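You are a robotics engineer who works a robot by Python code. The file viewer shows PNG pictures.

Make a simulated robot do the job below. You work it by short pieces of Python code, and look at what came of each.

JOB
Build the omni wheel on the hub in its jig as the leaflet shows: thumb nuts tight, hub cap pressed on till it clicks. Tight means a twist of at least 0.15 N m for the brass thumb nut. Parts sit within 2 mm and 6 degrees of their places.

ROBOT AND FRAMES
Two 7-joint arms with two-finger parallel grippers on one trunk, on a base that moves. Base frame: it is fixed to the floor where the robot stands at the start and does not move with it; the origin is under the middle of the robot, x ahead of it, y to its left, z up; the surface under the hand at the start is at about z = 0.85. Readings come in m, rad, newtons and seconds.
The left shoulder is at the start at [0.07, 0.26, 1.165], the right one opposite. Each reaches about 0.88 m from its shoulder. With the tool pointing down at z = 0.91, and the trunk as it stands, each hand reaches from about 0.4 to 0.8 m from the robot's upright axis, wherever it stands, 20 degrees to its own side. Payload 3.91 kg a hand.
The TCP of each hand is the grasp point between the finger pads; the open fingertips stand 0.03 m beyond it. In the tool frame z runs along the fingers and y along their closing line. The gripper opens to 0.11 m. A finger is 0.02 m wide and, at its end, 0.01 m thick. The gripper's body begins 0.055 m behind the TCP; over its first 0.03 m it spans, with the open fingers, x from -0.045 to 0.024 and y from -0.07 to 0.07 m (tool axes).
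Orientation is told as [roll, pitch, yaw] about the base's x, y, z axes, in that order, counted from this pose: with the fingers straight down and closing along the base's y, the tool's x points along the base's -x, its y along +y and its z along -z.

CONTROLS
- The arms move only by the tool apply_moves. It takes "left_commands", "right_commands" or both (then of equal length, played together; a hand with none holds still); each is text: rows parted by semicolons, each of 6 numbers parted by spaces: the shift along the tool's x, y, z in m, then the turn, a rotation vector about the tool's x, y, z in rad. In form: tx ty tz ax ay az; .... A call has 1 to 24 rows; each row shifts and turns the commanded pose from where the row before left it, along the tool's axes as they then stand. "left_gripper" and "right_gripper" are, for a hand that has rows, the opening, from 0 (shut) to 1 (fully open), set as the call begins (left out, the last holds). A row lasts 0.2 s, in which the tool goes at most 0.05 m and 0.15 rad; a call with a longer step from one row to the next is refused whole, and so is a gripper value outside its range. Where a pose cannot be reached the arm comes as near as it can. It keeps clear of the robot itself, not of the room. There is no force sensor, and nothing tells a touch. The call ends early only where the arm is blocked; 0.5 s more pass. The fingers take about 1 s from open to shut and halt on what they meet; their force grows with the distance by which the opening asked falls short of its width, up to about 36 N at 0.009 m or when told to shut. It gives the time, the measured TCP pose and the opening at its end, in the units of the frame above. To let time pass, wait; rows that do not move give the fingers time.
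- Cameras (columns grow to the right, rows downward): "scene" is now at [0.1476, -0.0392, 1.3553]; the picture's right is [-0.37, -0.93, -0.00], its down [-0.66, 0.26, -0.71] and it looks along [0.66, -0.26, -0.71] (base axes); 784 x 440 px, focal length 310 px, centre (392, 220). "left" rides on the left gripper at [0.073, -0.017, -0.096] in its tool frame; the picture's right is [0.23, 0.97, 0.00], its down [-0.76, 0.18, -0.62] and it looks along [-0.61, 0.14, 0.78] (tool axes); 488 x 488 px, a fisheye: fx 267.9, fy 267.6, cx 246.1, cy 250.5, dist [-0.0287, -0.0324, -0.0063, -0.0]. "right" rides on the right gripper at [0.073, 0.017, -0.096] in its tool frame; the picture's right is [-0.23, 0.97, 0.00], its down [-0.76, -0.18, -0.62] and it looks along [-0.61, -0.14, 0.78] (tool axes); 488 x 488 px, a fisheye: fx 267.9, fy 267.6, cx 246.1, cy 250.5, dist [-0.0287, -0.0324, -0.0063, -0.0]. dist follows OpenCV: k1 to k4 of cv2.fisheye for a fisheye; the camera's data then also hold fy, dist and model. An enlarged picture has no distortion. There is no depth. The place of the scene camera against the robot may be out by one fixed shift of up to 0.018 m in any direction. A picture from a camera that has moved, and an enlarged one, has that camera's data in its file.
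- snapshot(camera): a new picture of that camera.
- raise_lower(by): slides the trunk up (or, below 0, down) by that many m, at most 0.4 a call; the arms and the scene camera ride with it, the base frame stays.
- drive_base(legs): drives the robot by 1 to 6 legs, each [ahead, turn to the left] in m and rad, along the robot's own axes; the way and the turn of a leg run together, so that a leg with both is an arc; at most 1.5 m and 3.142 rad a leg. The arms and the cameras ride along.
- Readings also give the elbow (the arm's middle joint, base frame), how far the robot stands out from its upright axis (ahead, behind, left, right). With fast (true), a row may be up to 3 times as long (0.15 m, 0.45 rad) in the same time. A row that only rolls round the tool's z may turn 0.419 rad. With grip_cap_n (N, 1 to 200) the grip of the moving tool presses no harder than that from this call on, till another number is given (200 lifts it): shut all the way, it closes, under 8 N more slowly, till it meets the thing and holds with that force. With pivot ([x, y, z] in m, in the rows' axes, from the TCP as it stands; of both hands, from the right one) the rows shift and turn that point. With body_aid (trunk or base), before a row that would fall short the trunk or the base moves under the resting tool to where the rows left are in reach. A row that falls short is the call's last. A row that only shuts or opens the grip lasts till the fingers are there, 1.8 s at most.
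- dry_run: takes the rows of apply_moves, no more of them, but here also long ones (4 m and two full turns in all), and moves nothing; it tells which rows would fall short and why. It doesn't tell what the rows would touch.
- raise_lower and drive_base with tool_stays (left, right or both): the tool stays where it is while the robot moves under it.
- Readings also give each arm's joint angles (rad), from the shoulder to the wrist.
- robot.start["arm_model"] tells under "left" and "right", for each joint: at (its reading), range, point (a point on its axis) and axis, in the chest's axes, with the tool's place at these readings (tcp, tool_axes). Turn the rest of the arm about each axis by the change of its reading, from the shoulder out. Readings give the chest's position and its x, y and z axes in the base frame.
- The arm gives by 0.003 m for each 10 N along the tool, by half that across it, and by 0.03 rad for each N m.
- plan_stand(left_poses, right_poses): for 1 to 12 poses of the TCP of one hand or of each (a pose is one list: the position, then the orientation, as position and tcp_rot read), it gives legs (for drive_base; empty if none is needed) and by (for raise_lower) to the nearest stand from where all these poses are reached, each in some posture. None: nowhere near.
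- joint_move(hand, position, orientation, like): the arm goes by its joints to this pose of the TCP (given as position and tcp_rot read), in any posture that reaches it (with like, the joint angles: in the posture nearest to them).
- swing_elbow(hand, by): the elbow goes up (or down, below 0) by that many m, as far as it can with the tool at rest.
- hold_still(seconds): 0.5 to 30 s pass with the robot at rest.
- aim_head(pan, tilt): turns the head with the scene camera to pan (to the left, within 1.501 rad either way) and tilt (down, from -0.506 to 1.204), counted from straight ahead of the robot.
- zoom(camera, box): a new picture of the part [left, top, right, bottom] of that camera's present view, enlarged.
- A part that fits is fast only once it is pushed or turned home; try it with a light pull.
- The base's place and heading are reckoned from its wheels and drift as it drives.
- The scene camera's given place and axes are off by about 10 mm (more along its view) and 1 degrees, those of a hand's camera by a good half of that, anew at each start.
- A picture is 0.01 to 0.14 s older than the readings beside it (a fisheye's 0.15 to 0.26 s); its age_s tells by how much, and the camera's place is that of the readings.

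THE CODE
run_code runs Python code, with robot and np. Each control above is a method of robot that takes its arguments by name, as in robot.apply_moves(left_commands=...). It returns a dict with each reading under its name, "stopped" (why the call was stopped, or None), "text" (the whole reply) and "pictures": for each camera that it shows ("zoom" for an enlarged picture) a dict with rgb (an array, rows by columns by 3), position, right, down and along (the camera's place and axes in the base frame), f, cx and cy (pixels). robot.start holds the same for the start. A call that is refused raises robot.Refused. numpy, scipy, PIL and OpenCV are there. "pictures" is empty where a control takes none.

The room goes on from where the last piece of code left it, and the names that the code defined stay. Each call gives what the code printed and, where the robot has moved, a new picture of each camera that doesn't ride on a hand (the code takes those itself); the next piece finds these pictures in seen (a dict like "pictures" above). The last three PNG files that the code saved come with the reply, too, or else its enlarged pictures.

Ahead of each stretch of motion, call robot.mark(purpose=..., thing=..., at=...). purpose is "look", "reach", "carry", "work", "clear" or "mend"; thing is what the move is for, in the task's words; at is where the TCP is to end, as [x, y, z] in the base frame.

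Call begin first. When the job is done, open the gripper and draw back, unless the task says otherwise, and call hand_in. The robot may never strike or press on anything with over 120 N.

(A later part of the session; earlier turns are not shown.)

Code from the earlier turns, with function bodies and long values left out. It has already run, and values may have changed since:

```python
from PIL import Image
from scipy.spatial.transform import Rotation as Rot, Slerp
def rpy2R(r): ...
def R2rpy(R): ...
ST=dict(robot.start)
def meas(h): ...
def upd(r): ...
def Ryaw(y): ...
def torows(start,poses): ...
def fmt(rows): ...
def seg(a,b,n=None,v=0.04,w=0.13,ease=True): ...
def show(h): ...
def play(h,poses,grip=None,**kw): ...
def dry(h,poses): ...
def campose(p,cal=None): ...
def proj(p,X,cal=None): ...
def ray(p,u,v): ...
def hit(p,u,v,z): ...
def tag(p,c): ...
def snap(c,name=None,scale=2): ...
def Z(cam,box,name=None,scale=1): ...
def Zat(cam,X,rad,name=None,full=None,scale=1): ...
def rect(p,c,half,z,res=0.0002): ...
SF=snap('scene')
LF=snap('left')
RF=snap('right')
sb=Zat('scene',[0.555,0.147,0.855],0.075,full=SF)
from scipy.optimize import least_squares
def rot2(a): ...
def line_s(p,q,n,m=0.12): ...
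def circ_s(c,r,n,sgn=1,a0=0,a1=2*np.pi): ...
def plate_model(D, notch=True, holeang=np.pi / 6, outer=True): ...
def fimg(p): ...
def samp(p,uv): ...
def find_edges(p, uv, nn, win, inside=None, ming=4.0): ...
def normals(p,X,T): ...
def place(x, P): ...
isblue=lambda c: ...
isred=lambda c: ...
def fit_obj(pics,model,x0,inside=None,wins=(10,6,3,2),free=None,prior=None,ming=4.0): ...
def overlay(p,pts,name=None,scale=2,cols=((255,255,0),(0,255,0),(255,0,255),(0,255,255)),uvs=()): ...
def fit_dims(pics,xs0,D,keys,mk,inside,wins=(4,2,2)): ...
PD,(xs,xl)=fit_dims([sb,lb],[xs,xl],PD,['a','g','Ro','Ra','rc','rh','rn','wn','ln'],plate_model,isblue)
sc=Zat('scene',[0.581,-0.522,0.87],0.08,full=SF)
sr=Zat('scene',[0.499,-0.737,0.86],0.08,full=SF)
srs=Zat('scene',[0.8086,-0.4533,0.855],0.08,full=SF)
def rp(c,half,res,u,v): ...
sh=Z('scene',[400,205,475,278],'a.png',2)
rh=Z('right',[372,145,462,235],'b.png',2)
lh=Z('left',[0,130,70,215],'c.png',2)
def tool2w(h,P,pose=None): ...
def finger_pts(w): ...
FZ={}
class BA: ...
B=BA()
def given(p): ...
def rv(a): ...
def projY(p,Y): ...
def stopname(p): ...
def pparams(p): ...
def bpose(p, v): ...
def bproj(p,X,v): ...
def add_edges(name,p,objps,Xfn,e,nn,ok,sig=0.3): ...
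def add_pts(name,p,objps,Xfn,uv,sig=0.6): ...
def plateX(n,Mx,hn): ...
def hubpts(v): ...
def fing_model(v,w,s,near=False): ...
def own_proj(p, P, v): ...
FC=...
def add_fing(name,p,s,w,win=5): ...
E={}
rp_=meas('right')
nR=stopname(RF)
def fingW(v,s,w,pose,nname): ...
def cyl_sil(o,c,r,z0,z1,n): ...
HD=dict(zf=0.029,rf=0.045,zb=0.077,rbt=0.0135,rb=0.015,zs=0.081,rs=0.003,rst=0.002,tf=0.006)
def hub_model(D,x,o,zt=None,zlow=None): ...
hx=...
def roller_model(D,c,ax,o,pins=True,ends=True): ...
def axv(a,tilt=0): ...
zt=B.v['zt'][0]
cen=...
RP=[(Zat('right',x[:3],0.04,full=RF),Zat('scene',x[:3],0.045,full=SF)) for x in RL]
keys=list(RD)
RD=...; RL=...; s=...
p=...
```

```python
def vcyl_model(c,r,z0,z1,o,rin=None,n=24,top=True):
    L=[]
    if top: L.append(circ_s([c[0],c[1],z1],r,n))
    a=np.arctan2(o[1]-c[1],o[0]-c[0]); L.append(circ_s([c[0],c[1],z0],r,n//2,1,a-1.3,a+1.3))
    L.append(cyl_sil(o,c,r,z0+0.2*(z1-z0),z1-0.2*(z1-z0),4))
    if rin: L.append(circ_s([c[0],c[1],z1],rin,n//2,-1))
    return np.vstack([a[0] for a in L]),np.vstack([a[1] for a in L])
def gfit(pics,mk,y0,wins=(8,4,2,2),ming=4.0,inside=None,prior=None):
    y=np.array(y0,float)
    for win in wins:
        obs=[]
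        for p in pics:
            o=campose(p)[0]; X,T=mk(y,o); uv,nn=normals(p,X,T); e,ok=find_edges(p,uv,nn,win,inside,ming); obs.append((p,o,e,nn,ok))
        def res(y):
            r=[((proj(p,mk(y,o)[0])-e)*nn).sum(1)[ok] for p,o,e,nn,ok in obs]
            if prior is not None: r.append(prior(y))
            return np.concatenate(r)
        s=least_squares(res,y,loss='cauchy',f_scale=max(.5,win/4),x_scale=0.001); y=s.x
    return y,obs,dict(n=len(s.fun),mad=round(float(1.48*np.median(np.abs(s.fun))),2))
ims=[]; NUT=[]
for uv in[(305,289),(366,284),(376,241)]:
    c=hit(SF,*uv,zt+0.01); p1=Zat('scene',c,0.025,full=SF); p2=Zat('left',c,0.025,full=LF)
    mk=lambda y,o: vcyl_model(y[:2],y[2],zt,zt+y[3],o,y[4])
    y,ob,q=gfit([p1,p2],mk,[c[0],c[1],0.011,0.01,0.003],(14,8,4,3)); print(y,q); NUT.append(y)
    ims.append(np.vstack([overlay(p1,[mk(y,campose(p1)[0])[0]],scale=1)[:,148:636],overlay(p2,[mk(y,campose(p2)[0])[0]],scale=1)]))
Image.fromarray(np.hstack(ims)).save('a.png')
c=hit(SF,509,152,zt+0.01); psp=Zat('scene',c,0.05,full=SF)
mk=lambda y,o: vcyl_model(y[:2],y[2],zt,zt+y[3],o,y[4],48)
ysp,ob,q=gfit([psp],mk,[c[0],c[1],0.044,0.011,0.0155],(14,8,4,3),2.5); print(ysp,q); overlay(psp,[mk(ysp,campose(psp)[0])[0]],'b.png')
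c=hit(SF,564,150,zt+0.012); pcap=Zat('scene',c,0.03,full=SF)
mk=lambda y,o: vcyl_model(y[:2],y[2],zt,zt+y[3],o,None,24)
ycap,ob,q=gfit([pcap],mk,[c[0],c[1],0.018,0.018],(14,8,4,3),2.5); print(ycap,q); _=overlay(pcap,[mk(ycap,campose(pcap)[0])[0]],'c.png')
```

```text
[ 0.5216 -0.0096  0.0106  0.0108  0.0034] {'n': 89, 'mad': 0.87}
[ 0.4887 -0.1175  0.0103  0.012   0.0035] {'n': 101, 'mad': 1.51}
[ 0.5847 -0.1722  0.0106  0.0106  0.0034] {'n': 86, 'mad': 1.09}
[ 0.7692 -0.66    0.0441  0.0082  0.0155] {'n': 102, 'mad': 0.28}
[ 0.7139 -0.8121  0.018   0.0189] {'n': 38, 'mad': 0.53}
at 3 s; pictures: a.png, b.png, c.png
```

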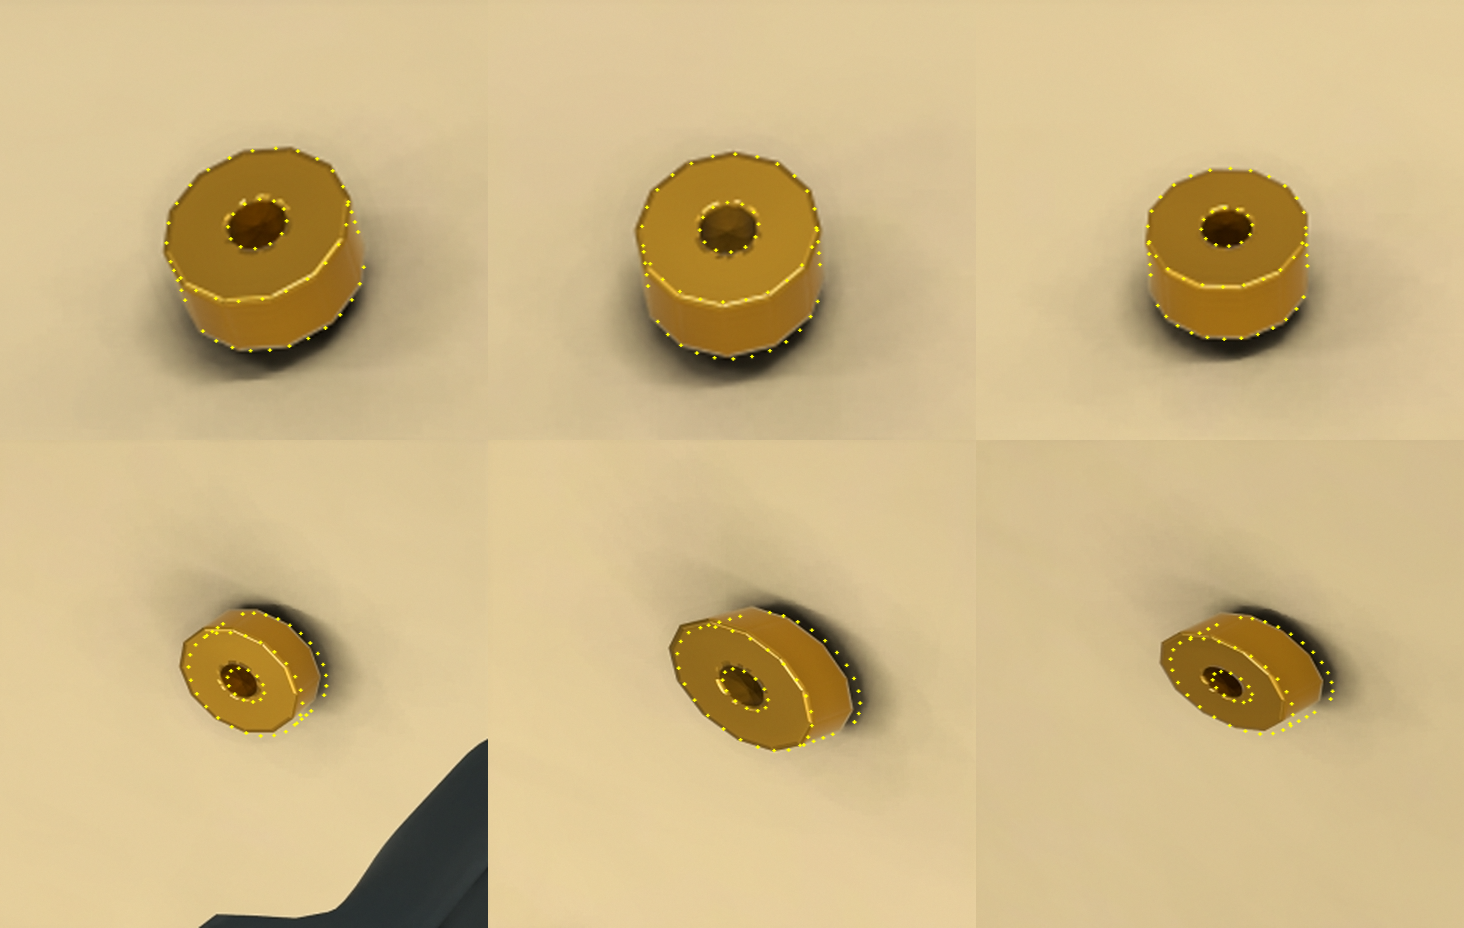

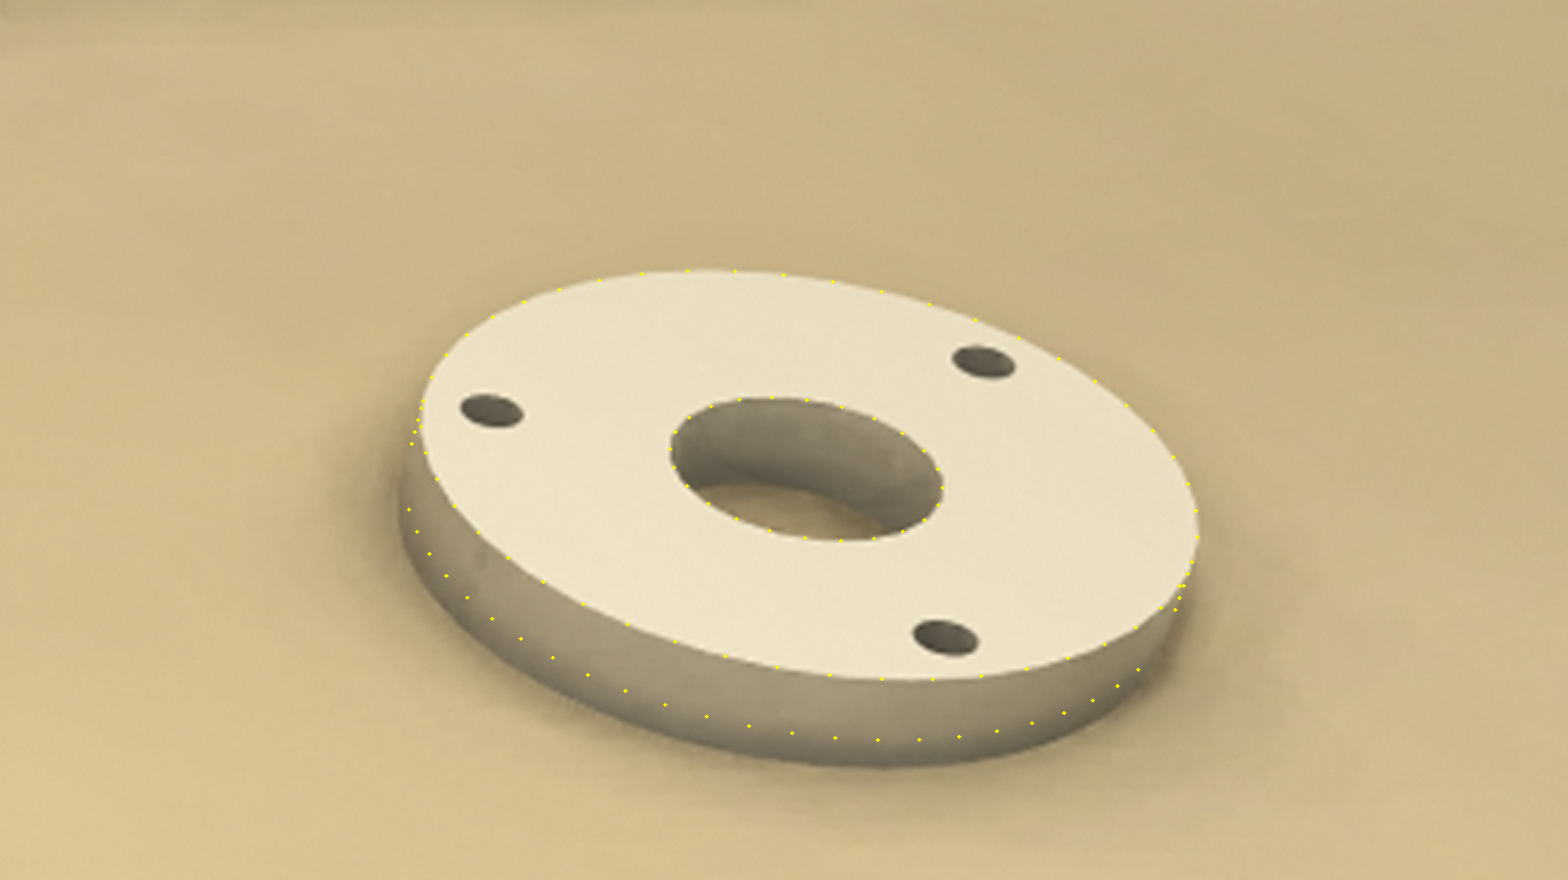

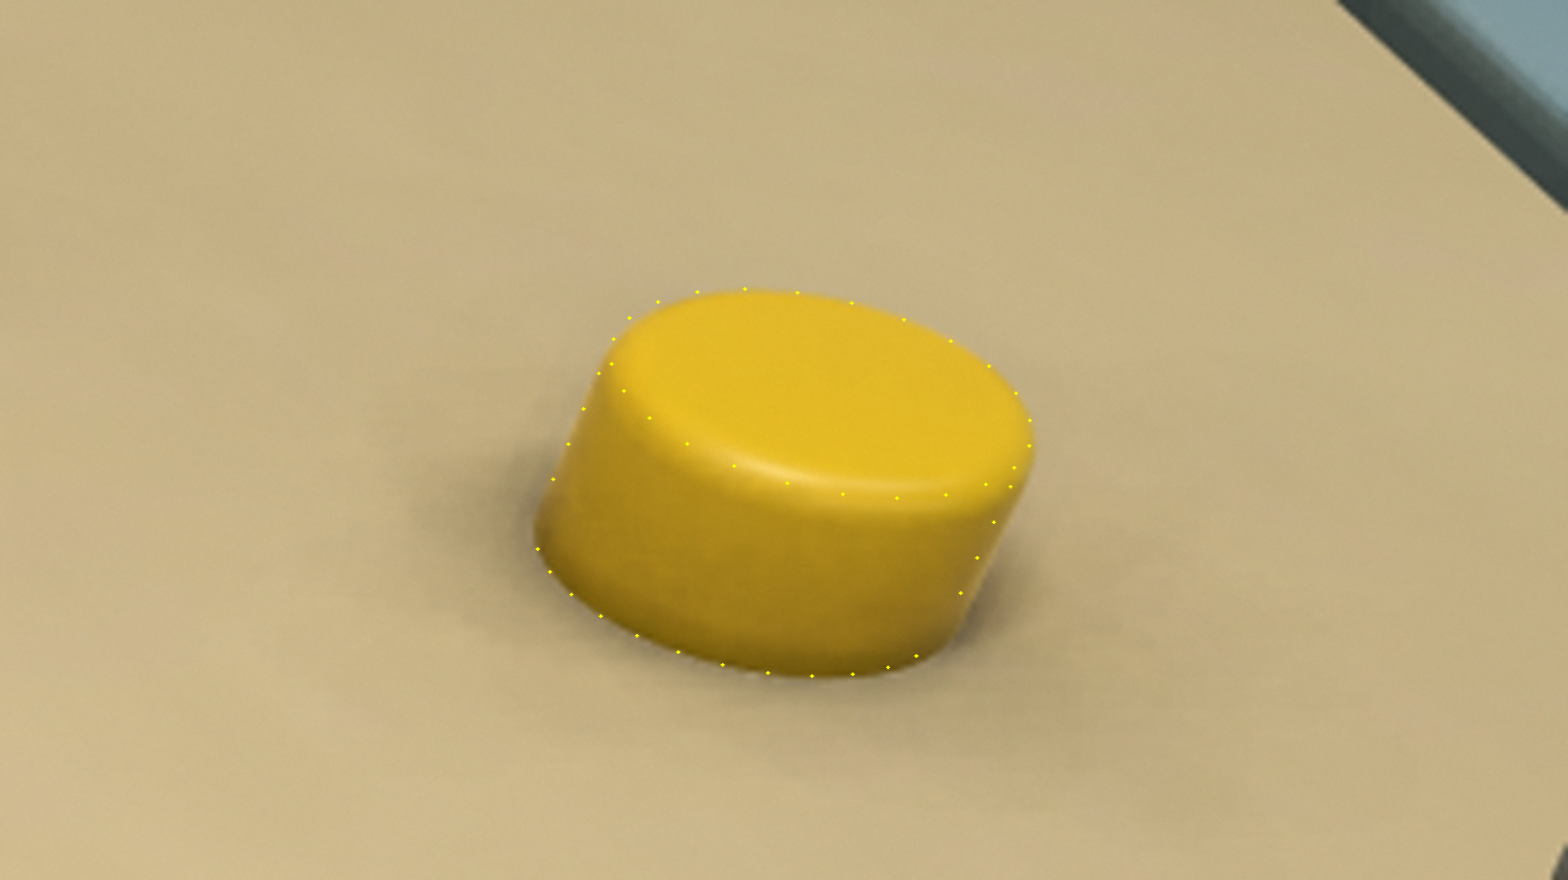

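```python
for n in B.v:
    if n.startswith('n_'): B.pr(n)
def side_model(x,zt_,h,D=PD,o=None,notch=False):
    P,T=plate_model(D,notch=False); P=P[:-62];T=T[:-62]; X=P@rot2(x[2]).T+[x[0],x[1],zt_-h]; T=T@rot2(x[2]).T
    N=np.c_[T[:,1],-T[:,0],0*T[:,0]]; v=o-X; vis=(N*v).sum(1)/np.linalg.norm(v,axis=1)>0.3
    return X[vis],T[vis]
for n,p,top,h0 in[('bseat',sb,zt+B.v['tseat'][0],0.009),('rseat',srs,zt+B.v['tseat'][0],0.009),('bcover',sc,zt+B.v['hcover'][0],0.004),('rcover',sr,zt+B.v['hcover'][0],0.004)]:
    o=campose(p)[0]; X0,T0=side_model(B.v[n],top,h0,o=o)
    y,ob,q=gfit([p],lambda y,o:(X0+[0,0,h0-y[0]],T0),[h0],(3,2)); print(n,y,q)
AM=robot.start['arm_model']
def fk(h,q,jac=False):
    m=AM[h]; R=np.eye(3); t=np.zeros(3); ax=[];pt=[]
    for i in range(7):
        a=np.array(m['axis'][i]); a=a/np.linalg.norm(a); c=np.array(m['point'][i]); ax.append(R@a); pt.append(R@c+t)
        Ri=rv(a*(q[i]-m['at'][i])); t=t+R@(c-Ri@c); R=R@Ri
    p=R@np.array(m['tcp'])+t; Rt=R@np.array(m['tool_axes']).T
    if jac:
        ax=np.array(ax);pt=np.array(pt); return p,Rt,np.vstack([np.cross(ax,p-pt).T,ax.T]),pt
    return p,Rt
for h in('left','right'):
    p,R=fk(h,ST[h+'_joint angles']); print(p+ST['chest position'],meas(h)[0])
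def ik(h,p,R,q0,iters=60,center=0.0):
    rg=np.array(AM[h]['range']); q=np.array(q0,float); mid=rg.mean(1); span=(rg[:,1]-rg[:,0])/2
    for it in range(iters):
        c,C,J,pt=fk(h,q,True); e=np.r_[p-c,0.3*Rot.from_matrix(R@C.T).as_rotvec()]; J=J*np.r_[1,1,1,.3,.3,.3][:,None]
        if np.linalg.norm(e)<2e-4 and (center==0 or it>25): break
        Ji=J.T@np.linalg.inv(J@J.T+1e-4*np.eye(6)); dq=Ji@e
        if center: u=(q-mid)/span; dq+=(np.eye(7)-Ji@J)@(-center*u**5)*(it<iters-8)
        m=np.abs(dq).max(); q=np.clip(q+dq*min(1,0.3/m),rg[:,0],rg[:,1])
    c,C,J,pt=fk(h,q,True); err=np.linalg.norm(np.r_[p-c,0.3*Rot.from_matrix(R@C.T).as_rotvec()])
    return q,err,np.minimum(q-rg[:,0],rg[:,1]-q),pt[3]
# reach map for the right arm, tool down, from its present posture
q0=ST['right_joint angles']
for dz in(-0.26,):
    print('dz',dz)
    for x in np.arange(0.1,0.76,0.08):
        s=''
        for y in np.arange(0.2,-0.91,-0.1):
            q,err,mg,el=ik('right',np.array([x,y,dz]),Ryaw(0),q0,40,0.5)
            s+=('  --  ' if err>1e-3 else '%5.2f '%mg[:6].min())
        print('%.2f'%x,s)
```

```text
n_scene_0.1474_-0.0390_1.3555_-0.3706_-0.9288 [ 0.0086  0.0004  0.0036 -0.0151 -0.0264 -0.0137] +- [0.3 0.3 0.3 1.  1.  1. ]
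n_left_0.3370_0.1789_1.2213_-0.2265_0.9740 [ 0.0717 -0.0289 -0.1053 -0.3232 -0.0402  0.3134] +- [0.29 0.29 0.28 0.93 0.99 0.94]
n_right_0.3278_-0.5024_1.1952_0.2268_0.9739 [-0.0803  0.0285  0.1015 -0.0243  0.1561  0.3187] +- [0.29 0.29 0.28 0.91 0.97 0.92]
bseat [0.0098] {'n': 83, 'mad': 0.17}
rseat [0.0099] {'n': 88, 'mad': 0.16}
bcover [0.004] {'n': 78, 'mad': 0.34}
rcover [0.004] {'n': 91, 'mad': 0.21}
[0.4093 0.1961 1.1246] [0.4089 0.1948 1.1256]
[ 0.3997 -0.5181  1.0986] [ 0.4003 -0.5191  1.099 ]
dz -0.26
0.10   --    --    --    --    --    --    --    --   0.23  0.37  0.50  0.76 
0.18   --    --    --    --    --    --    --    --   0.29  0.48  0.58  0.65 
0.26   --    --    --    --    --    --    --   0.11  0.41  0.57  0.63  0.17 
0.34   --    --    --    --    --    --   0.10  0.31  0.53  0.56  0.45   --  
0.42   --    --    --    --    --   0.07  0.26  0.41  0.47  0.38  0.08   --  
0.50   --    --    --    --    --   0.02  0.16  0.22  0.21  0.09   --    --  
0.58   --    --    --    --    --    --   0.02  0.04   --    --    --    --  
0.66   --    --    --    --    --    --    --    --    --    --    --    --  
0.74   --    --    --    --    --    --    --    --    --    --    --    --
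at 3 s; pictures: none, as the robot has not moved
```

```python
import time
B.v['tseat'][0]=0.010; B.pri['tseat']=(np.array([0.010]),np.array([0.0001]))
def brv(a,th):  # batch rotation about fixed unit axis
    K=np.array([[0,-a[2],a[1]],[a[2],0,-a[0]],[-a[1],a[0],0]])
    return np.eye(3)+np.sin(th)[:,None,None]*K+(1-np.cos(th))[:,None,None]*(K@K)
def bfk(h,Q):
    m=AM[h]; n=len(Q); R=np.tile(np.eye(3),(n,1,1)); t=np.zeros((n,3)); ax=[];pt=[]
    for i in range(7):
        a=np.array(m['axis'][i]); a=a/np.linalg.norm(a); c=np.array(m['point'][i]); ax.append(R@a); pt.append(R@c+t)
        Ri=brv(a,Q[:,i]-m['at'][i]); t=t+np.einsum('nij,nj->ni',R,c-Ri@c); R=R@Ri
    return R@np.array(m['tcp'])+t, R@np.array(m['tool_axes']).T, np.stack(ax,1), np.stack(pt,1)
def bik(h,P,Q0,iters=50,center=0.4):   # tool down, yaw free (joint 7 ignored)
    rg=np.array(AM[h]['range']); Q=Q0.copy(); mid=rg.mean(1)[:6]; span=(rg[:6,1]-rg[:6,0])/2
    for it in range(iters):
        c,C,ax,pt=bfk(h,Q); z=C[:,:,2]; er=np.cross(z,[0,0,-1.]); er[z[:,2]>0]*=3
        e=np.c_[P-c,0.3*er[:,:2]]; J=np.concatenate([np.cross(ax,c[:,None]-pt),0.3*ax[:,:,:2]],2).transpose(0,2,1)[:,:,:6]
        Ji=J.transpose(0,2,1)@np.linalg.inv(J@J.transpose(0,2,1)+2e-4*np.eye(5)); dq=(Ji@e[:,:,None])[:,:,0]
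        if it<iters-10:
            mg=np.minimum(Q[:,:6]-rg[:6,0],rg[:6,1]-Q[:,:6]); g=-np.sign(Q[:,:6]-mid)*np.exp(-mg/0.2)*center
            dq+=((np.eye(6)-Ji@J)@g[:,:,None])[:,:,0]
        m=np.abs(dq).max(1,keepdims=True); Q[:,:6]=np.clip(Q[:,:6]+dq*np.minimum(1,0.3/m),rg[:6,0],rg[:6,1])
    c,C,ax,pt=bfk(h,Q); err=np.linalg.norm(P-c,axis=1)+0.3*np.linalg.norm(C[:,:,2]-[0,0,-1],axis=1)
    mg=np.minimum(Q[:,:6]-rg[:6,0],rg[:6,1]-Q[:,:6]); return Q,err,mg,pt[:,3]
rng=np.random.default_rng(0)
xsg=np.arange(0.2,0.76,0.06); ysg=np.arange(0.2,-0.81,-0.1)
t0=time.time()
for dz in(-0.26,-0.15,-0.05):
    G=np.array([[x,y,dz] for x in xsg for y in ysg]); rg=np.array(AM['right']['range']); K=12
    Q0=rg[:,0]+rng.random((len(G)*K,7))*(rg[:,1]-rg[:,0]); Q0[::K]=ST['right_joint angles']
    Q,err,mg,el=bik('right',np.repeat(G,K,0),Q0,60)
    sc_=np.where(err<1e-3,mg.min(1),-1).reshape(len(G),K)
    print('dz',dz,'  present posture | best posture');print('     ',' '.join('%5.1f'%y for y in ysg))
    for i,x in enumerate(xsg):
        a=sc_[i*len(ysg):(i+1)*len(ysg)]
        print('%.2f '%x,' '.join('  -- ' if v<0 else '%5.2f'%v for v in a[:,0]),' | ',' '.join('  -- ' if v<0 else '%5.2f'%v for v in a.max(1)))
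print(time.time()-t0)
```

```text
dz -0.26   present posture | best posture
        0.2   0.1   0.0  -0.1  -0.2  -0.3  -0.4  -0.5  -0.6  -0.7  -0.8
0.20    --    --    --    --    --    --    --    --   0.32  0.49  0.58  |    --    --   0.01   --    --    --    --   0.00  0.32  0.68  0.64
0.26    --    --    --    --    --    --    --   0.11  0.41  0.54  0.60  |    --    --   0.15   --    --    --    --   0.11  0.41  0.56  0.62
0.32    --    --    --    --    --    --   0.04  0.25  0.54  0.55  0.56  |    --   0.05  0.26  0.07   --    --   0.04  0.25  0.54  0.59  0.56
0.38    --    --    --    --    --   0.10  0.23  0.42  0.51  0.52  0.26  |    --   0.09  0.32  0.26  0.14  0.13  0.23  0.42  0.51  0.52  0.36
0.44    --    --    --    --    --   0.07  0.24  0.36  0.41  0.31  0.01  |    --   0.10  0.34  0.45   --   0.33  0.25  0.44  0.47  0.44  0.25
0.50    --    --    --    --    --   0.01  0.15  0.23  0.23  0.10   --   |    --    --   0.34  0.43   --   0.34  0.22  0.42  0.43  0.34   -- 
0.56    --    --    --    --    --    --   0.05  0.11  0.07   --    --   |    --    --   0.29  0.41   --   0.34  0.29  0.39  0.37  0.26   -- 
0.62    --    --    --    --    --    --    --    --    --    --    --   |    --    --   0.17  0.37  0.36  0.33  0.29  0.34  0.25   --    -- 
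0.68    --    --    --    --    --    --    --    --    --    --    --   |    --    --   0.03  0.11  0.30  0.27  0.24  0.25   --    --    -- 
0.74    --    --    --    --    --    --    --    --    --    --    --   |    --    --    --    --   0.29  0.28  0.33   --    --    --    -- 
dz -0.15   present posture | best posture
        0.2   0.1   0.0  -0.1  -0.2  -0.3  -0.4  -0.5  -0.6  -0.7  -0.8
0.20    --    --    --    --    --    --    --    --   0.28  0.32  0.40  |    --   0.00   --    --    --    --    --    --   0.30  0.56  0.49
0.26    --    --    --    --    --    --    --   0.08  0.34  0.36  0.42  |    --   0.07  0.14   --    --    --    --   0.09  0.40  0.46  0.44
0.32    --    --    --    --    --    --   0.01  0.24  0.37  0.38  0.41  |    --   0.12  0.29  0.06   --    --   0.02  0.24  0.37  0.63  0.59
0.38    --    --    --    --    --   0.11  0.21  0.35  0.36  0.37  0.35  |    --    --   0.38   --   0.12  0.11  0.21  0.40  0.61  0.59  0.46
0.44    --    --    --    --    --   0.11  0.24  0.30  0.32  0.31  0.26  |    --   0.13   --   0.46  0.35  0.29  0.24  0.41  0.32  0.31  0.26
0.50    --    --    --    --    --   0.04  0.16  0.22  0.24  0.19   --   |    --   0.08  0.34  0.44  0.38  0.30  0.21  0.43  0.24  0.34  0.16
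0.56    --    --    --    --    --    --   0.06  0.11  0.10  0.09   --   |    --    --   0.28  0.40  0.35  0.29  0.26  0.13  0.34  0.15   -- 
0.62    --    --    --    --    --    --    --    --    --    --    --   |    --    --   0.15  0.33  0.31  0.26  0.30  0.11  0.10   --    -- 
0.68    --    --    --    --    --    --    --    --    --    --    --   |    --    --   0.07  0.04  0.17   --   0.09  0.15   --    --    -- 
0.74    --    --    --    --    --    --    --    --    --    --    --   |    --    --    --   0.18  0.16  0.15  0.16   --    --    --    -- 
dz -0.05   present posture | best posture
        0.2   0.1   0.0  -0.1  -0.2  -0.3  -0.4  -0.5  -0.6  -0.7  -0.8
0.20    --    --    --    --    --    --    --   0.07  0.15  0.17  0.25  |    --    --   0.14   --    --    --    --   0.08  0.39  0.41  0.29
0.26    --    --    --    --    --    --    --   0.19  0.20  0.21  0.26  |    --   0.18  0.24  0.00   --    --    --   0.19  0.48  0.43  0.34
0.32    --    --    --    --   0.01  0.01  0.12  0.24  0.22  0.22  0.26  |    --   0.19  0.09   --   0.02  0.01  0.12  0.32  0.22  0.40  0.39
0.38    --    --    --    --    --   0.14  0.22  0.22  0.22  0.21  0.22  |    --   0.17  0.43   --   0.22  0.21  0.22  0.34  0.51  0.21  0.43
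0.44    --    --    --    --    --   0.07  0.15  0.18  0.18  0.15  0.23  |    --   0.13  0.39  0.45   --   0.24  0.17  0.37  0.54  0.48  0.27
0.50    --    --    --    --    --    --   0.07  0.11  0.10  0.06   --   |    --   0.06  0.33  0.42   --   0.03  0.12  0.43  0.43  0.25   -- 
0.56    --    --    --    --    --    --    --    --    --   0.09   --   |    --    --   0.23  0.35  0.30  0.22  0.29  0.34  0.24  0.09   -- 
0.62    --    --    --    --    --    --    --    --    --    --    --   |    --    --   0.05  0.00  0.20  0.18  0.06  0.11  0.05   --    -- 
0.68    --    --    --    --    --    --    --    --    --    --    --   |    --    --   0.05   --    --    --    --   0.06   --    --    -- 
0.74    --    --    --    --    --    --    --    --    --    --    --   |    --    --    --    --   0.08  0.08   --    --    --    --    -- 
2.2571187019348145
at 3 s; pictures: none, as the robot has not moved
```

```python
K=60; rg=np.array(AM['right']['range'])
for P in([0.51,-0.28,-0.26],[0.35,-0.5,-0.26],[0.68,-0.4,-0.26]):
    Q0=rg[:,0]+rng.random((K,7))*(rg[:,1]-rg[:,0]); Q,err,mg,el=bik('right',np.tile(P,(K,1)),Q0,120)
    seen_=[]
    for i in np.argsort(-mg.min(1)):
        if err[i]<1e-3 and all(np.abs(Q[i,:6]-s).max()>0.5 for s in seen_): seen_.append(Q[i,:6]); print(P,np.round(Q[i,:6],2),'%.2f'%mg[i].min(),el[i])
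    print()
print(Z('left',[120,0,330,70],'a.png',2)['f'])
```

```text
[0.51, -0.28, -0.26] [ 1.94  0.61 -2.17  1.88 -1.12  0.18] 0.35 [ 0.38   -0.4543  0.1011]

[0.35, -0.5, -0.26] [-0.49  2.08  0.02  2.18 -0.9   0.09] 0.34 [ 0.1839 -0.5908  0.1473]
[0.35, -0.5, -0.26] [2.04 0.11 2.09 2.18 0.86 0.09] 0.33 [ 0.4097 -0.327   0.1556]
[0.35, -0.5, -0.26] [ 2.19  1.39 -2.27  2.16 -1.44  0.04] 0.03 [ 0.1557 -0.6279  0.0366]

[0.68, -0.4, -0.26] [1.74 0.1  2.33 0.7  1.15 0.69] 0.24 [ 0.4423 -0.3208  0.0426]
[0.68, -0.4, -0.26] [ 1.73  0.34 -2.35  0.65 -1.21  0.66] 0.21 [ 0.433  -0.3647  0.0363]
[0.68, -0.4, -0.26] [ 1.35  0.11 -0.11  0.25  1.42 -1.7 ] 0.04 [ 0.4436 -0.2995 -0.0539]
[0.68, -0.4, -0.26] [ 1.34  0.33  0.19  0.24 -1.42 -1.69] 0.04 [ 0.4236 -0.3876 -0.0521]

178.0
at 3 s; pictures: a.png
```

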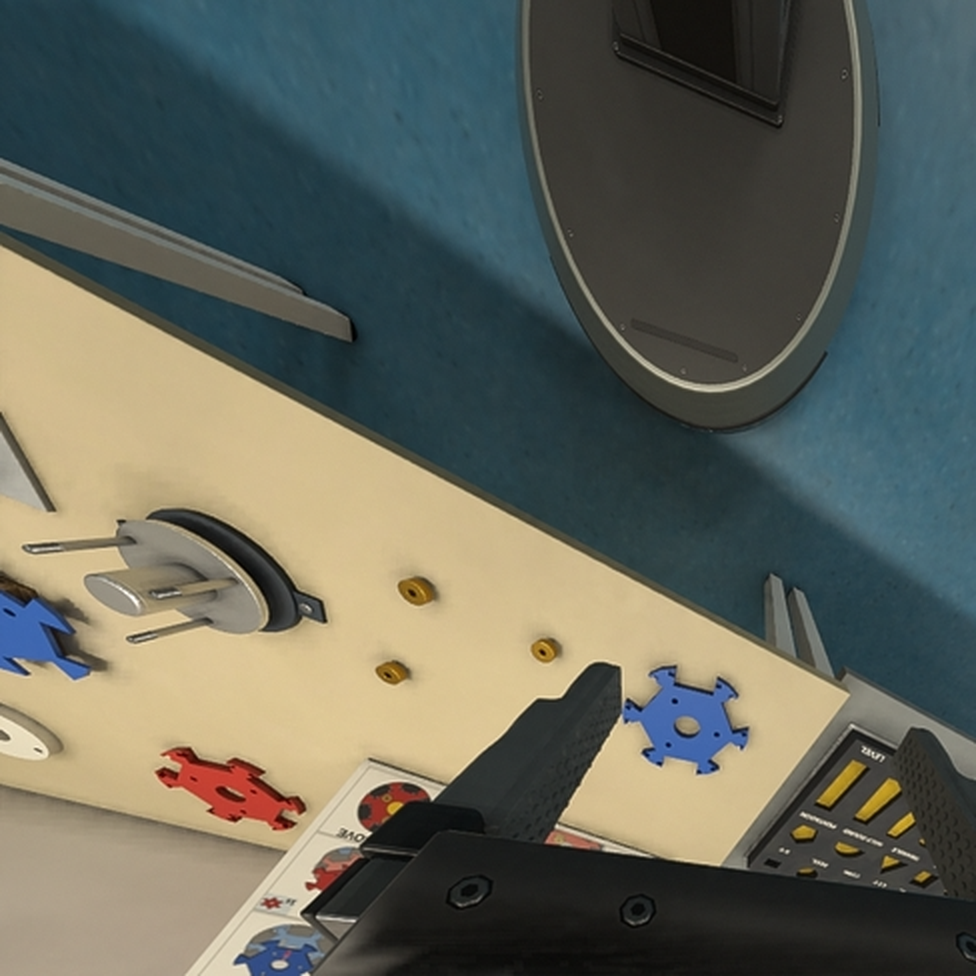

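```python
SEED=dict(A=[-0.49,2.08,0.02,2.18,-0.9,0.09,0],B=[1.94,0.61,-2.17,1.88,-1.12,0.18,0],C=[2.04,0.11,2.09,2.18,0.86,0.09,0])
xsg=np.arange(0.14,0.78,0.05); ysg=np.arange(0.15,-0.86,-0.1)
for dz in(-0.36,-0.26,-0.16):
    G=np.array([[x,y,dz] for x in xsg for y in ysg]); out={}
    for f in 'ABC':
        Q,err,mg,el=bik('right',G,np.tile(SEED[f],(len(G),1)).astype(float),80); out[f]=np.where(err<1e-3,mg.min(1),-1).reshape(len(xsg),-1)
    print('dz',dz); print('     ',' | '.join(' '.join('%3d'%round(y*100) for y in ysg) for f in 'ABC'))
    for i,x in enumerate(xsg): print('%.2f '%x,' | '.join(' '.join('  .' if v<0 else '%3d'%(v*100) for v in out[f][i]) for f in 'ABC'))
# table legs and column
for uv in[(243,410),(275,437),(552,398),(575,397)]: print(hit(SF,*uv,0.0))
print(hit(SF,105,372,0.85),hit(SF,750,298,0.85),hit(SF,573,127,0.85))
for uv in[(200,202),(388,198)]: print('leaflet',hit(SF,uv[0]+18*(uv[0]<300),uv[1],0.85))
```

```text
dz -0.36
       15   5  -5 -15 -25 -35 -45 -55 -65 -75 -85 |  15   5  -5 -15 -25 -35 -45 -55 -65 -75 -85 |  15   5  -5 -15 -25 -35 -45 -55 -65 -75 -85
0.14    .   .   .   .   .   .   .  21  53  65  81 |   .   .   .   .   .   .   .  21  54  67  56 |   .   .   .   .   .   .   .  21  53  55  43
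0.19    .   .   .   .   .   .   .  26  57  70  74 |   .   .   0   .   .   .   .  26  59  57  35 |   .   .   .   .   .   .   .  26  48  48  30
0.24    .   .   .   .   .   .   8  33  65  76  33 |   .   0  12   .   .   .   6  34  46  40  33 |   .   .   .   .   .   .   7  34  46  45  21
0.29    .   .   .   .   .   .  19  43  68  62   . |   .   9  23   4   .   1  18  24  29  27  29 |   .   .   .   .   .   2  18  42  45  43   1
0.34    .   .   .   .   .   .  16  36  44  23   . |   .  15  36  19  12  16  27  24  24  27   1 |   .   .   .   .   .  16  32  42  44  40   .
0.39    .   .   .   .   .   .  11  21  21   2   . |   .  19  41  35  29  33  30  27  27  30   . |   .   .   .   .   .  12  36  42  43  37   .
0.44    .   .   .   .   .   .   5  10   6   .   . |   .  20  42  41  38  35  32  31  30  33   . |   .   .   .   .   .  11  33  42  42  26   .
0.49    .   .   .   .   .   .   .   1   .   .   . |   .  20  41  41  39  36  34  33  32   .   . |   .   .   .   .   .  12  33  42  40   .   .
0.54    .   .   .   .   .   .   .   .   .   .   . |   .  15  40  41  39  37  35  34  33   .   . |   .   .   .   .   .  14  35  41  31   .   .
0.59    .   .   .   .   .   .   .   .   .   .   . |   .   4  35  39  39  37  35  33   .   .   . |   .   .   .   .   1  18  39  37   .   .   .
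0.64    .   .   .   .   .   .   .   .   .   .   . |   .   .  22  37  37  36  34   .   .   .   . |   .   .   .   .   8  27  36   .   .   .   .
0.69    .   .   .   .   .   .   .   .   .   .   . |   .   .   .   8  25  16   .   .   .   .   . |   .   .   .  12  27  15   .   .   .   .   .
0.74    .   .   .   .   .   .   .   .   .   .   . |   .   .   .   .   .   .   .   .   .   .   . |   .   .   .   .   .   .   .   .   .   .   .
dz -0.26
       15   5  -5 -15 -25 -35 -45 -55 -65 -75 -85 |  15   5  -5 -15 -25 -35 -45 -55 -65 -75 -85 |  15   5  -5 -15 -25 -35 -45 -55 -65 -75 -85
0.14    .   .   .   .   .   .   .   8  38  46  61 |   .   .   .   .   .   .   .   8  39  47  63 |   .   .   .   .   .   .   .   8  43  66  58
0.19    .   .   .   .   .   .   .  13  45  51  63 |   .   .   .   .   .   .   .  13  46  53  66 |   .   .   .   .   .   .   .  13  48  70  65
0.24    .   .   .   .   .   .   .  21  51  55  64 |   .   2   .   .   .   .   .  21  52  57   . |   .   .   .   .   .   .   .  21  54  65  55
0.29    .   .   .   .   .   .   5  31  53  56  42 |   .  11   9   .   .   .   .  31  55  43   4 |   .   .   .   .   .   .   5  31  59  57  41
0.34    .   .   .   .   .   3  19  44  54  55  18 |   .  17  23   5   .   1   9   .   .   .   . |   .   .   .   .   .   3  19  43  54  51  18
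0.39    .   .   .   .   .  20  34  47  50  39   . |   .  21  39  22  15  20  15   5   2   6   . |   .   .   .   .   .  12  34  48  50  45   .
0.44    .   .   .   .   .  15  30  39  38  19   . |   .  22  45  40  34  28  20  13  11  12   . |   .   .   .   .   .  11  32  46  46  36   .
0.49    .   .   .   .   .   9  22  26  21   0   . |   .  21  43  41  36  30  23  18  16   .   . |   .   .   .   .   .  11  32  43  42   9   .
0.54    .   .   .   .   .   3  13  14   6   .   . |   .  17  41  40  36  31  26  21  18   .   . |   .   .   .   .   .  13  34  40  34   .   .
0.59    .   .   .   .   .   .   3   2   .   .   . |   .   8  37  38  35  31  26  22   .   .   . |   .   .   .   .   0  17  37  35   .   .   .
0.64    .   .   .   .   .   .   .   .   .   .   . |   .   .  26  34  33  29  25   .   .   .   . |   .   .   .   .   7  25  33   9   .   .   .
0.69    .   .   .   .   .   .   .   .   .   .   . |   .   .   .  19  25  20   .   .   .   .   . |   .   .   .  14  23  22   .   .   .   .   .
0.74    .   .   .   .   .   .   .   .   .   .   . |   .   .   .   .   .   .   .   .   .   .   . |   .   .   .   .   .   .   .   .   .   .   .
dz -0.16
       15   5  -5 -15 -25 -35 -45 -55 -65 -75 -85 |  15   5  -5 -15 -25 -35 -45 -55 -65 -75 -85 |  15   5  -5 -15 -25 -35 -45 -55 -65 -75 -85
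0.14    .   .   .   .   .   .   .   4  23  30  45 |   .   .   .   .   .   .   .   4  23  31  45 |   .   .   .   .   .   .   .   5  41  50  36
0.19    .   .   .   .   .   .   .  10  29  35  47 |   .   5   .   .   .   .   .  10  29  35   . |   .   .   .   .   .   .   .  11  46  53  42
0.24    .   .   .   .   .   .   .  19  34  38  47 |   .  13   .   .   .   .   .  19  34  39   . |   .   .   .   .   .   .   .  19  53  56  48
0.29    .   .   .   .   .   .   2  29  37  40  45 |   .  19   7   .   .   .   .   .  38   .   . |   .   .   .   .   .   .   3  29  62  60  55
0.34    .   .   .   .   .   0  17  38  38  40  41 |   .  23  21   2   .   .   .   .   .   .   . |   .   .   .   .   .   1  17  41  65  62  37
0.39    .   .   .   .   4  17  33  36  37  36  21 |   0  25  37  20  13  17   5   .   .   .   . |   .   .   .   .   .  10  30  52  58  52   6
0.44    .   .   .   .   1  18  28  32  33  29   . |   .  25  48  38  32  23  10   0   .   .   . |   .   .   .   .   .  10  29  50  51  40   .
0.49    .   .   .   .   .  12  21  26  25  20   . |   .  22  45  41  34  24  14   6   1   .   . |   .   .   .   .   .  11  31  45  43  16   .
0.54    .   .   .   .   .   4  13  16  13   .   . |   .  17  42  39  33  25  17  10   2   .   . |   .   .   .   .   .  13  34  40  32   .   .
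0.59    .   .   .   .   .   .   3   4   1   .   . |   .   7  35  36  31  24  17  10   .   .   . |   .   .   .   .   1  18  34  32   .   .   .
0.64    .   .   .   .   .   .   .   .   .   .   . |   .   .  23  30  28  22  15   .   .   .   . |   .   .   .   .  10  27  26   3   .   .   .
0.69    .   .   .   .   .   .   .   .   .   .   . |   .   .   .   5  12   1   .   .   .   .   . |   .   .   .   .  12   8   .   .   .   .   .
0.74    .   .   .   .   .   .   .   .   .   .   . |   .   .   .   .   .   .   .   .   .   .   . |   .   .   .   .   .   .   .   .   .   .   .
[0.6911 0.3664 0.    ]
[0.5559 0.2627 0.    ]
[ 0.2791 -0.7693  0.    ]
[ 0.2479 -0.8565  0.    ]
[0.4965 0.3103 0.85  ] [ 0.2012 -0.7772  0.85  ] [ 0.8331 -0.9707  0.85  ]
leaflet [0.8655 0.1458 0.85  ]
leaflet [ 0.7218 -0.2536  0.85  ]
at 3 s; pictures: none, as the robot has not moved
```

```python
pz=Z('left',[120,0,330,70])
rim=[(530,60),(545,200),(600,320),(700,387),(800,330),(850,180),(855,60)]
for z in(0.2,0.25,0.3,0.35):
    P=np.array([hit(pz,u/2,v/2,z) for u,v in rim]); print(z,np.round(np.hypot(P[:,0],P[:,1]),3),hit(pz,613/2,50/2,z),hit(pz,782/2,128/2,z))
U=np.array([np.cos(-0.266),np.sin(-0.266)]); V=np.array([-U[1],U[0]])
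print('edge u',np.array([0.4965,0.3103])@U,np.array([0.2012,-0.7772])@U,'v',np.array([0.4965,0.3103])@V,np.array([0.2012,-0.7772])@V)
hubc=B.v['hub'][:2]
TR=dict(hub=[[*(hubc+0.063*np.array([np.cos(a),np.sin(a)])),z] for a in np.arange(4)*np.pi/2 for z in(0.915,0.98)],
        rollers=[[*RL[i,:2],z] for i in(0,2,5,6,11) for z in(0.895,0.96)],
        covers=[[*B.v[n][:2],z] for n in('bcover','rcover') for z in(0.89,0.97)],
        far=[[*c,z] for c in(B.v['rseat'][:2],[0.765,-0.655],[0.714,-0.812]) for z in(0.882,0.95)])
TL=dict(bseat=[[*B.v['bseat'][:2],z] for z in(0.882,0.97)],hub=[[*hubc,z] for z in(0.91,0.98)],nuts=[[*y[:2],z] for y in NUT for z in(0.882,0.97)])
# margin tables (elbow-out families) for the right arm; mirrored for the left
gx=np.arange(0.0,0.76,0.025); gy=np.arange(-0.9,0.21,0.025); gz=np.arange(-0.56,-0.03,0.04)
from scipy.interpolate import RegularGridInterpolator as RGI
G=np.array([[x,y,z] for x in gx for y in gy for z in gz]); t0=time.time(); TAB={}
for f in 'ABC':
    Q,err,mg,el=bik('right',G,np.tile(SEED[f],(len(G),1)).astype(float),50); TAB[f]=np.where(err<1.5e-3,mg.min(1),-0.2).reshape(len(gx),len(gy),len(gz)); print(time.time()-t0)
FI={f:RGI((gx,gy,gz),TAB[f],bounds_error=False,fill_value=-0.2) for f in TAB}
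```

```text
0.2 [0.253 0.255 0.243 0.224 0.223 0.236 0.249] [-0.0782 -0.1344  0.2   ] [-0.0762  0.1121  0.2   ]
0.25 [0.23  0.239 0.238 0.231 0.228 0.229 0.235] [-0.0578 -0.1192  0.25  ] [-0.0558  0.1152  0.25  ]
0.3 [0.207 0.225 0.235 0.238 0.234 0.224 0.222] [-0.0373 -0.1039  0.3   ] [-0.0354  0.1184  0.3   ]
0.35 [0.187 0.213 0.233 0.244 0.239 0.221 0.211] [-0.0168 -0.0886  0.35  ] [-0.015   0.1215  0.35  ]
edge u 0.3974682757487339 0.39842966914760775 v 0.42990383782112074 -0.6969756658183468
10.452122211456299
19.183488130569458
30.017038345336914
at 3 s; pictures: 074_zoom.png
```

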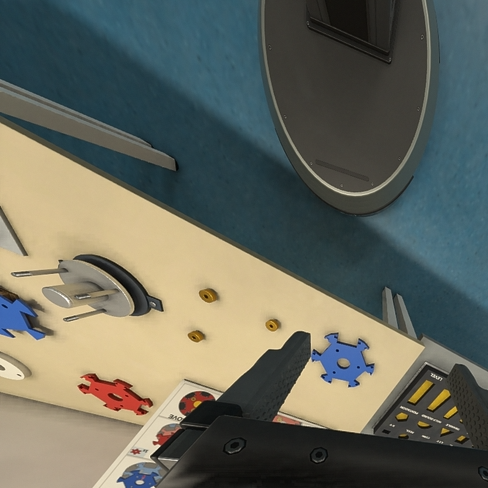

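```python
def marg(P,stand,H,side,fams='AB'):
    P=np.array(P); Q=(P-[stand[0],stand[1],H])@rot2(stand[2])
    if side=='left': Q=Q*[1,-1,1]
    return np.max([FI[f](Q) for f in fams],0).min()
Hs=np.arange(1.08,1.42,0.04); res_=[]
for u in np.arange(0.0,0.25,0.03):
  for v in np.arange(-0.36,0.16,0.04):
    for hd in np.arange(-0.9,0.7,0.1):
        st=[*(u*U+v*V),hd]; m={}
        for n in('rollers','covers','far'):
            a=[marg(TR[n]+TR['hub'],st,H,'right') for H in Hs]; m[n]=(max(a),Hs[np.argmax(a)])
            if m[n][0]<0: break
        else:
            a=[marg(TL['bseat']+TL['hub'],st,H,'left') for H in Hs]; m['bseat']=(max(a),Hs[np.argmax(a)])
            a=[marg(TL['nuts']+TL['hub'],st,H,'left') for H in Hs]; m['nutsL']=(max(a),Hs[np.argmax(a)])
            res_.append((min(x[0] for x in m.values()),min(m[n][0] for n in('rollers','covers','far')),u,v,hd,m))
print(len(res_))
for key in(0,1):
    for r_ in sorted(res_,key=lambda r:-r[key])[:10]: print('%.2f %.2f u %.2f v %.2f hd %.1f'%r_[:5],{k:(round(float(a),2),round(float(b),2)) for k,(a,b) in r_[5].items()})
    print()
```

```text
3
0.02 0.02 u 0.24 v -0.12 hd -0.3 {'rollers': (0.04, 1.4), 'covers': (0.12, 1.4), 'far': (0.02, 1.2), 'bseat': (0.24, 1.4), 'nutsL': (0.04, 1.4)}
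-0.20 0.01 u 0.09 v -0.20 hd 0.4 {'rollers': (0.05, 1.4), 'covers': (0.32, 1.4), 'far': (0.01, 1.28), 'bseat': (-0.2, 1.08), 'nutsL': (-0.2, 1.08)}
-0.20 0.00 u 0.06 v -0.24 hd 0.6 {'rollers': (0.06, 1.4), 'covers': (0.31, 1.4), 'far': (0.0, 1.28), 'bseat': (-0.2, 1.08), 'nutsL': (-0.2, 1.08)}

0.02 0.02 u 0.24 v -0.12 hd -0.3 {'rollers': (0.04, 1.4), 'covers': (0.12, 1.4), 'far': (0.02, 1.2), 'bseat': (0.24, 1.4), 'nutsL': (0.04, 1.4)}
-0.20 0.01 u 0.09 v -0.20 hd 0.4 {'rollers': (0.05, 1.4), 'covers': (0.32, 1.4), 'far': (0.01, 1.28), 'bseat': (-0.2, 1.08), 'nutsL': (-0.2, 1.08)}
-0.20 0.00 u 0.06 v -0.24 hd 0.6 {'rollers': (0.06, 1.4), 'covers': (0.31, 1.4), 'far': (0.0, 1.28), 'bseat': (-0.2, 1.08), 'nutsL': (-0.2, 1.08)}
at 3 s; pictures: none, as the robot has not moved
```

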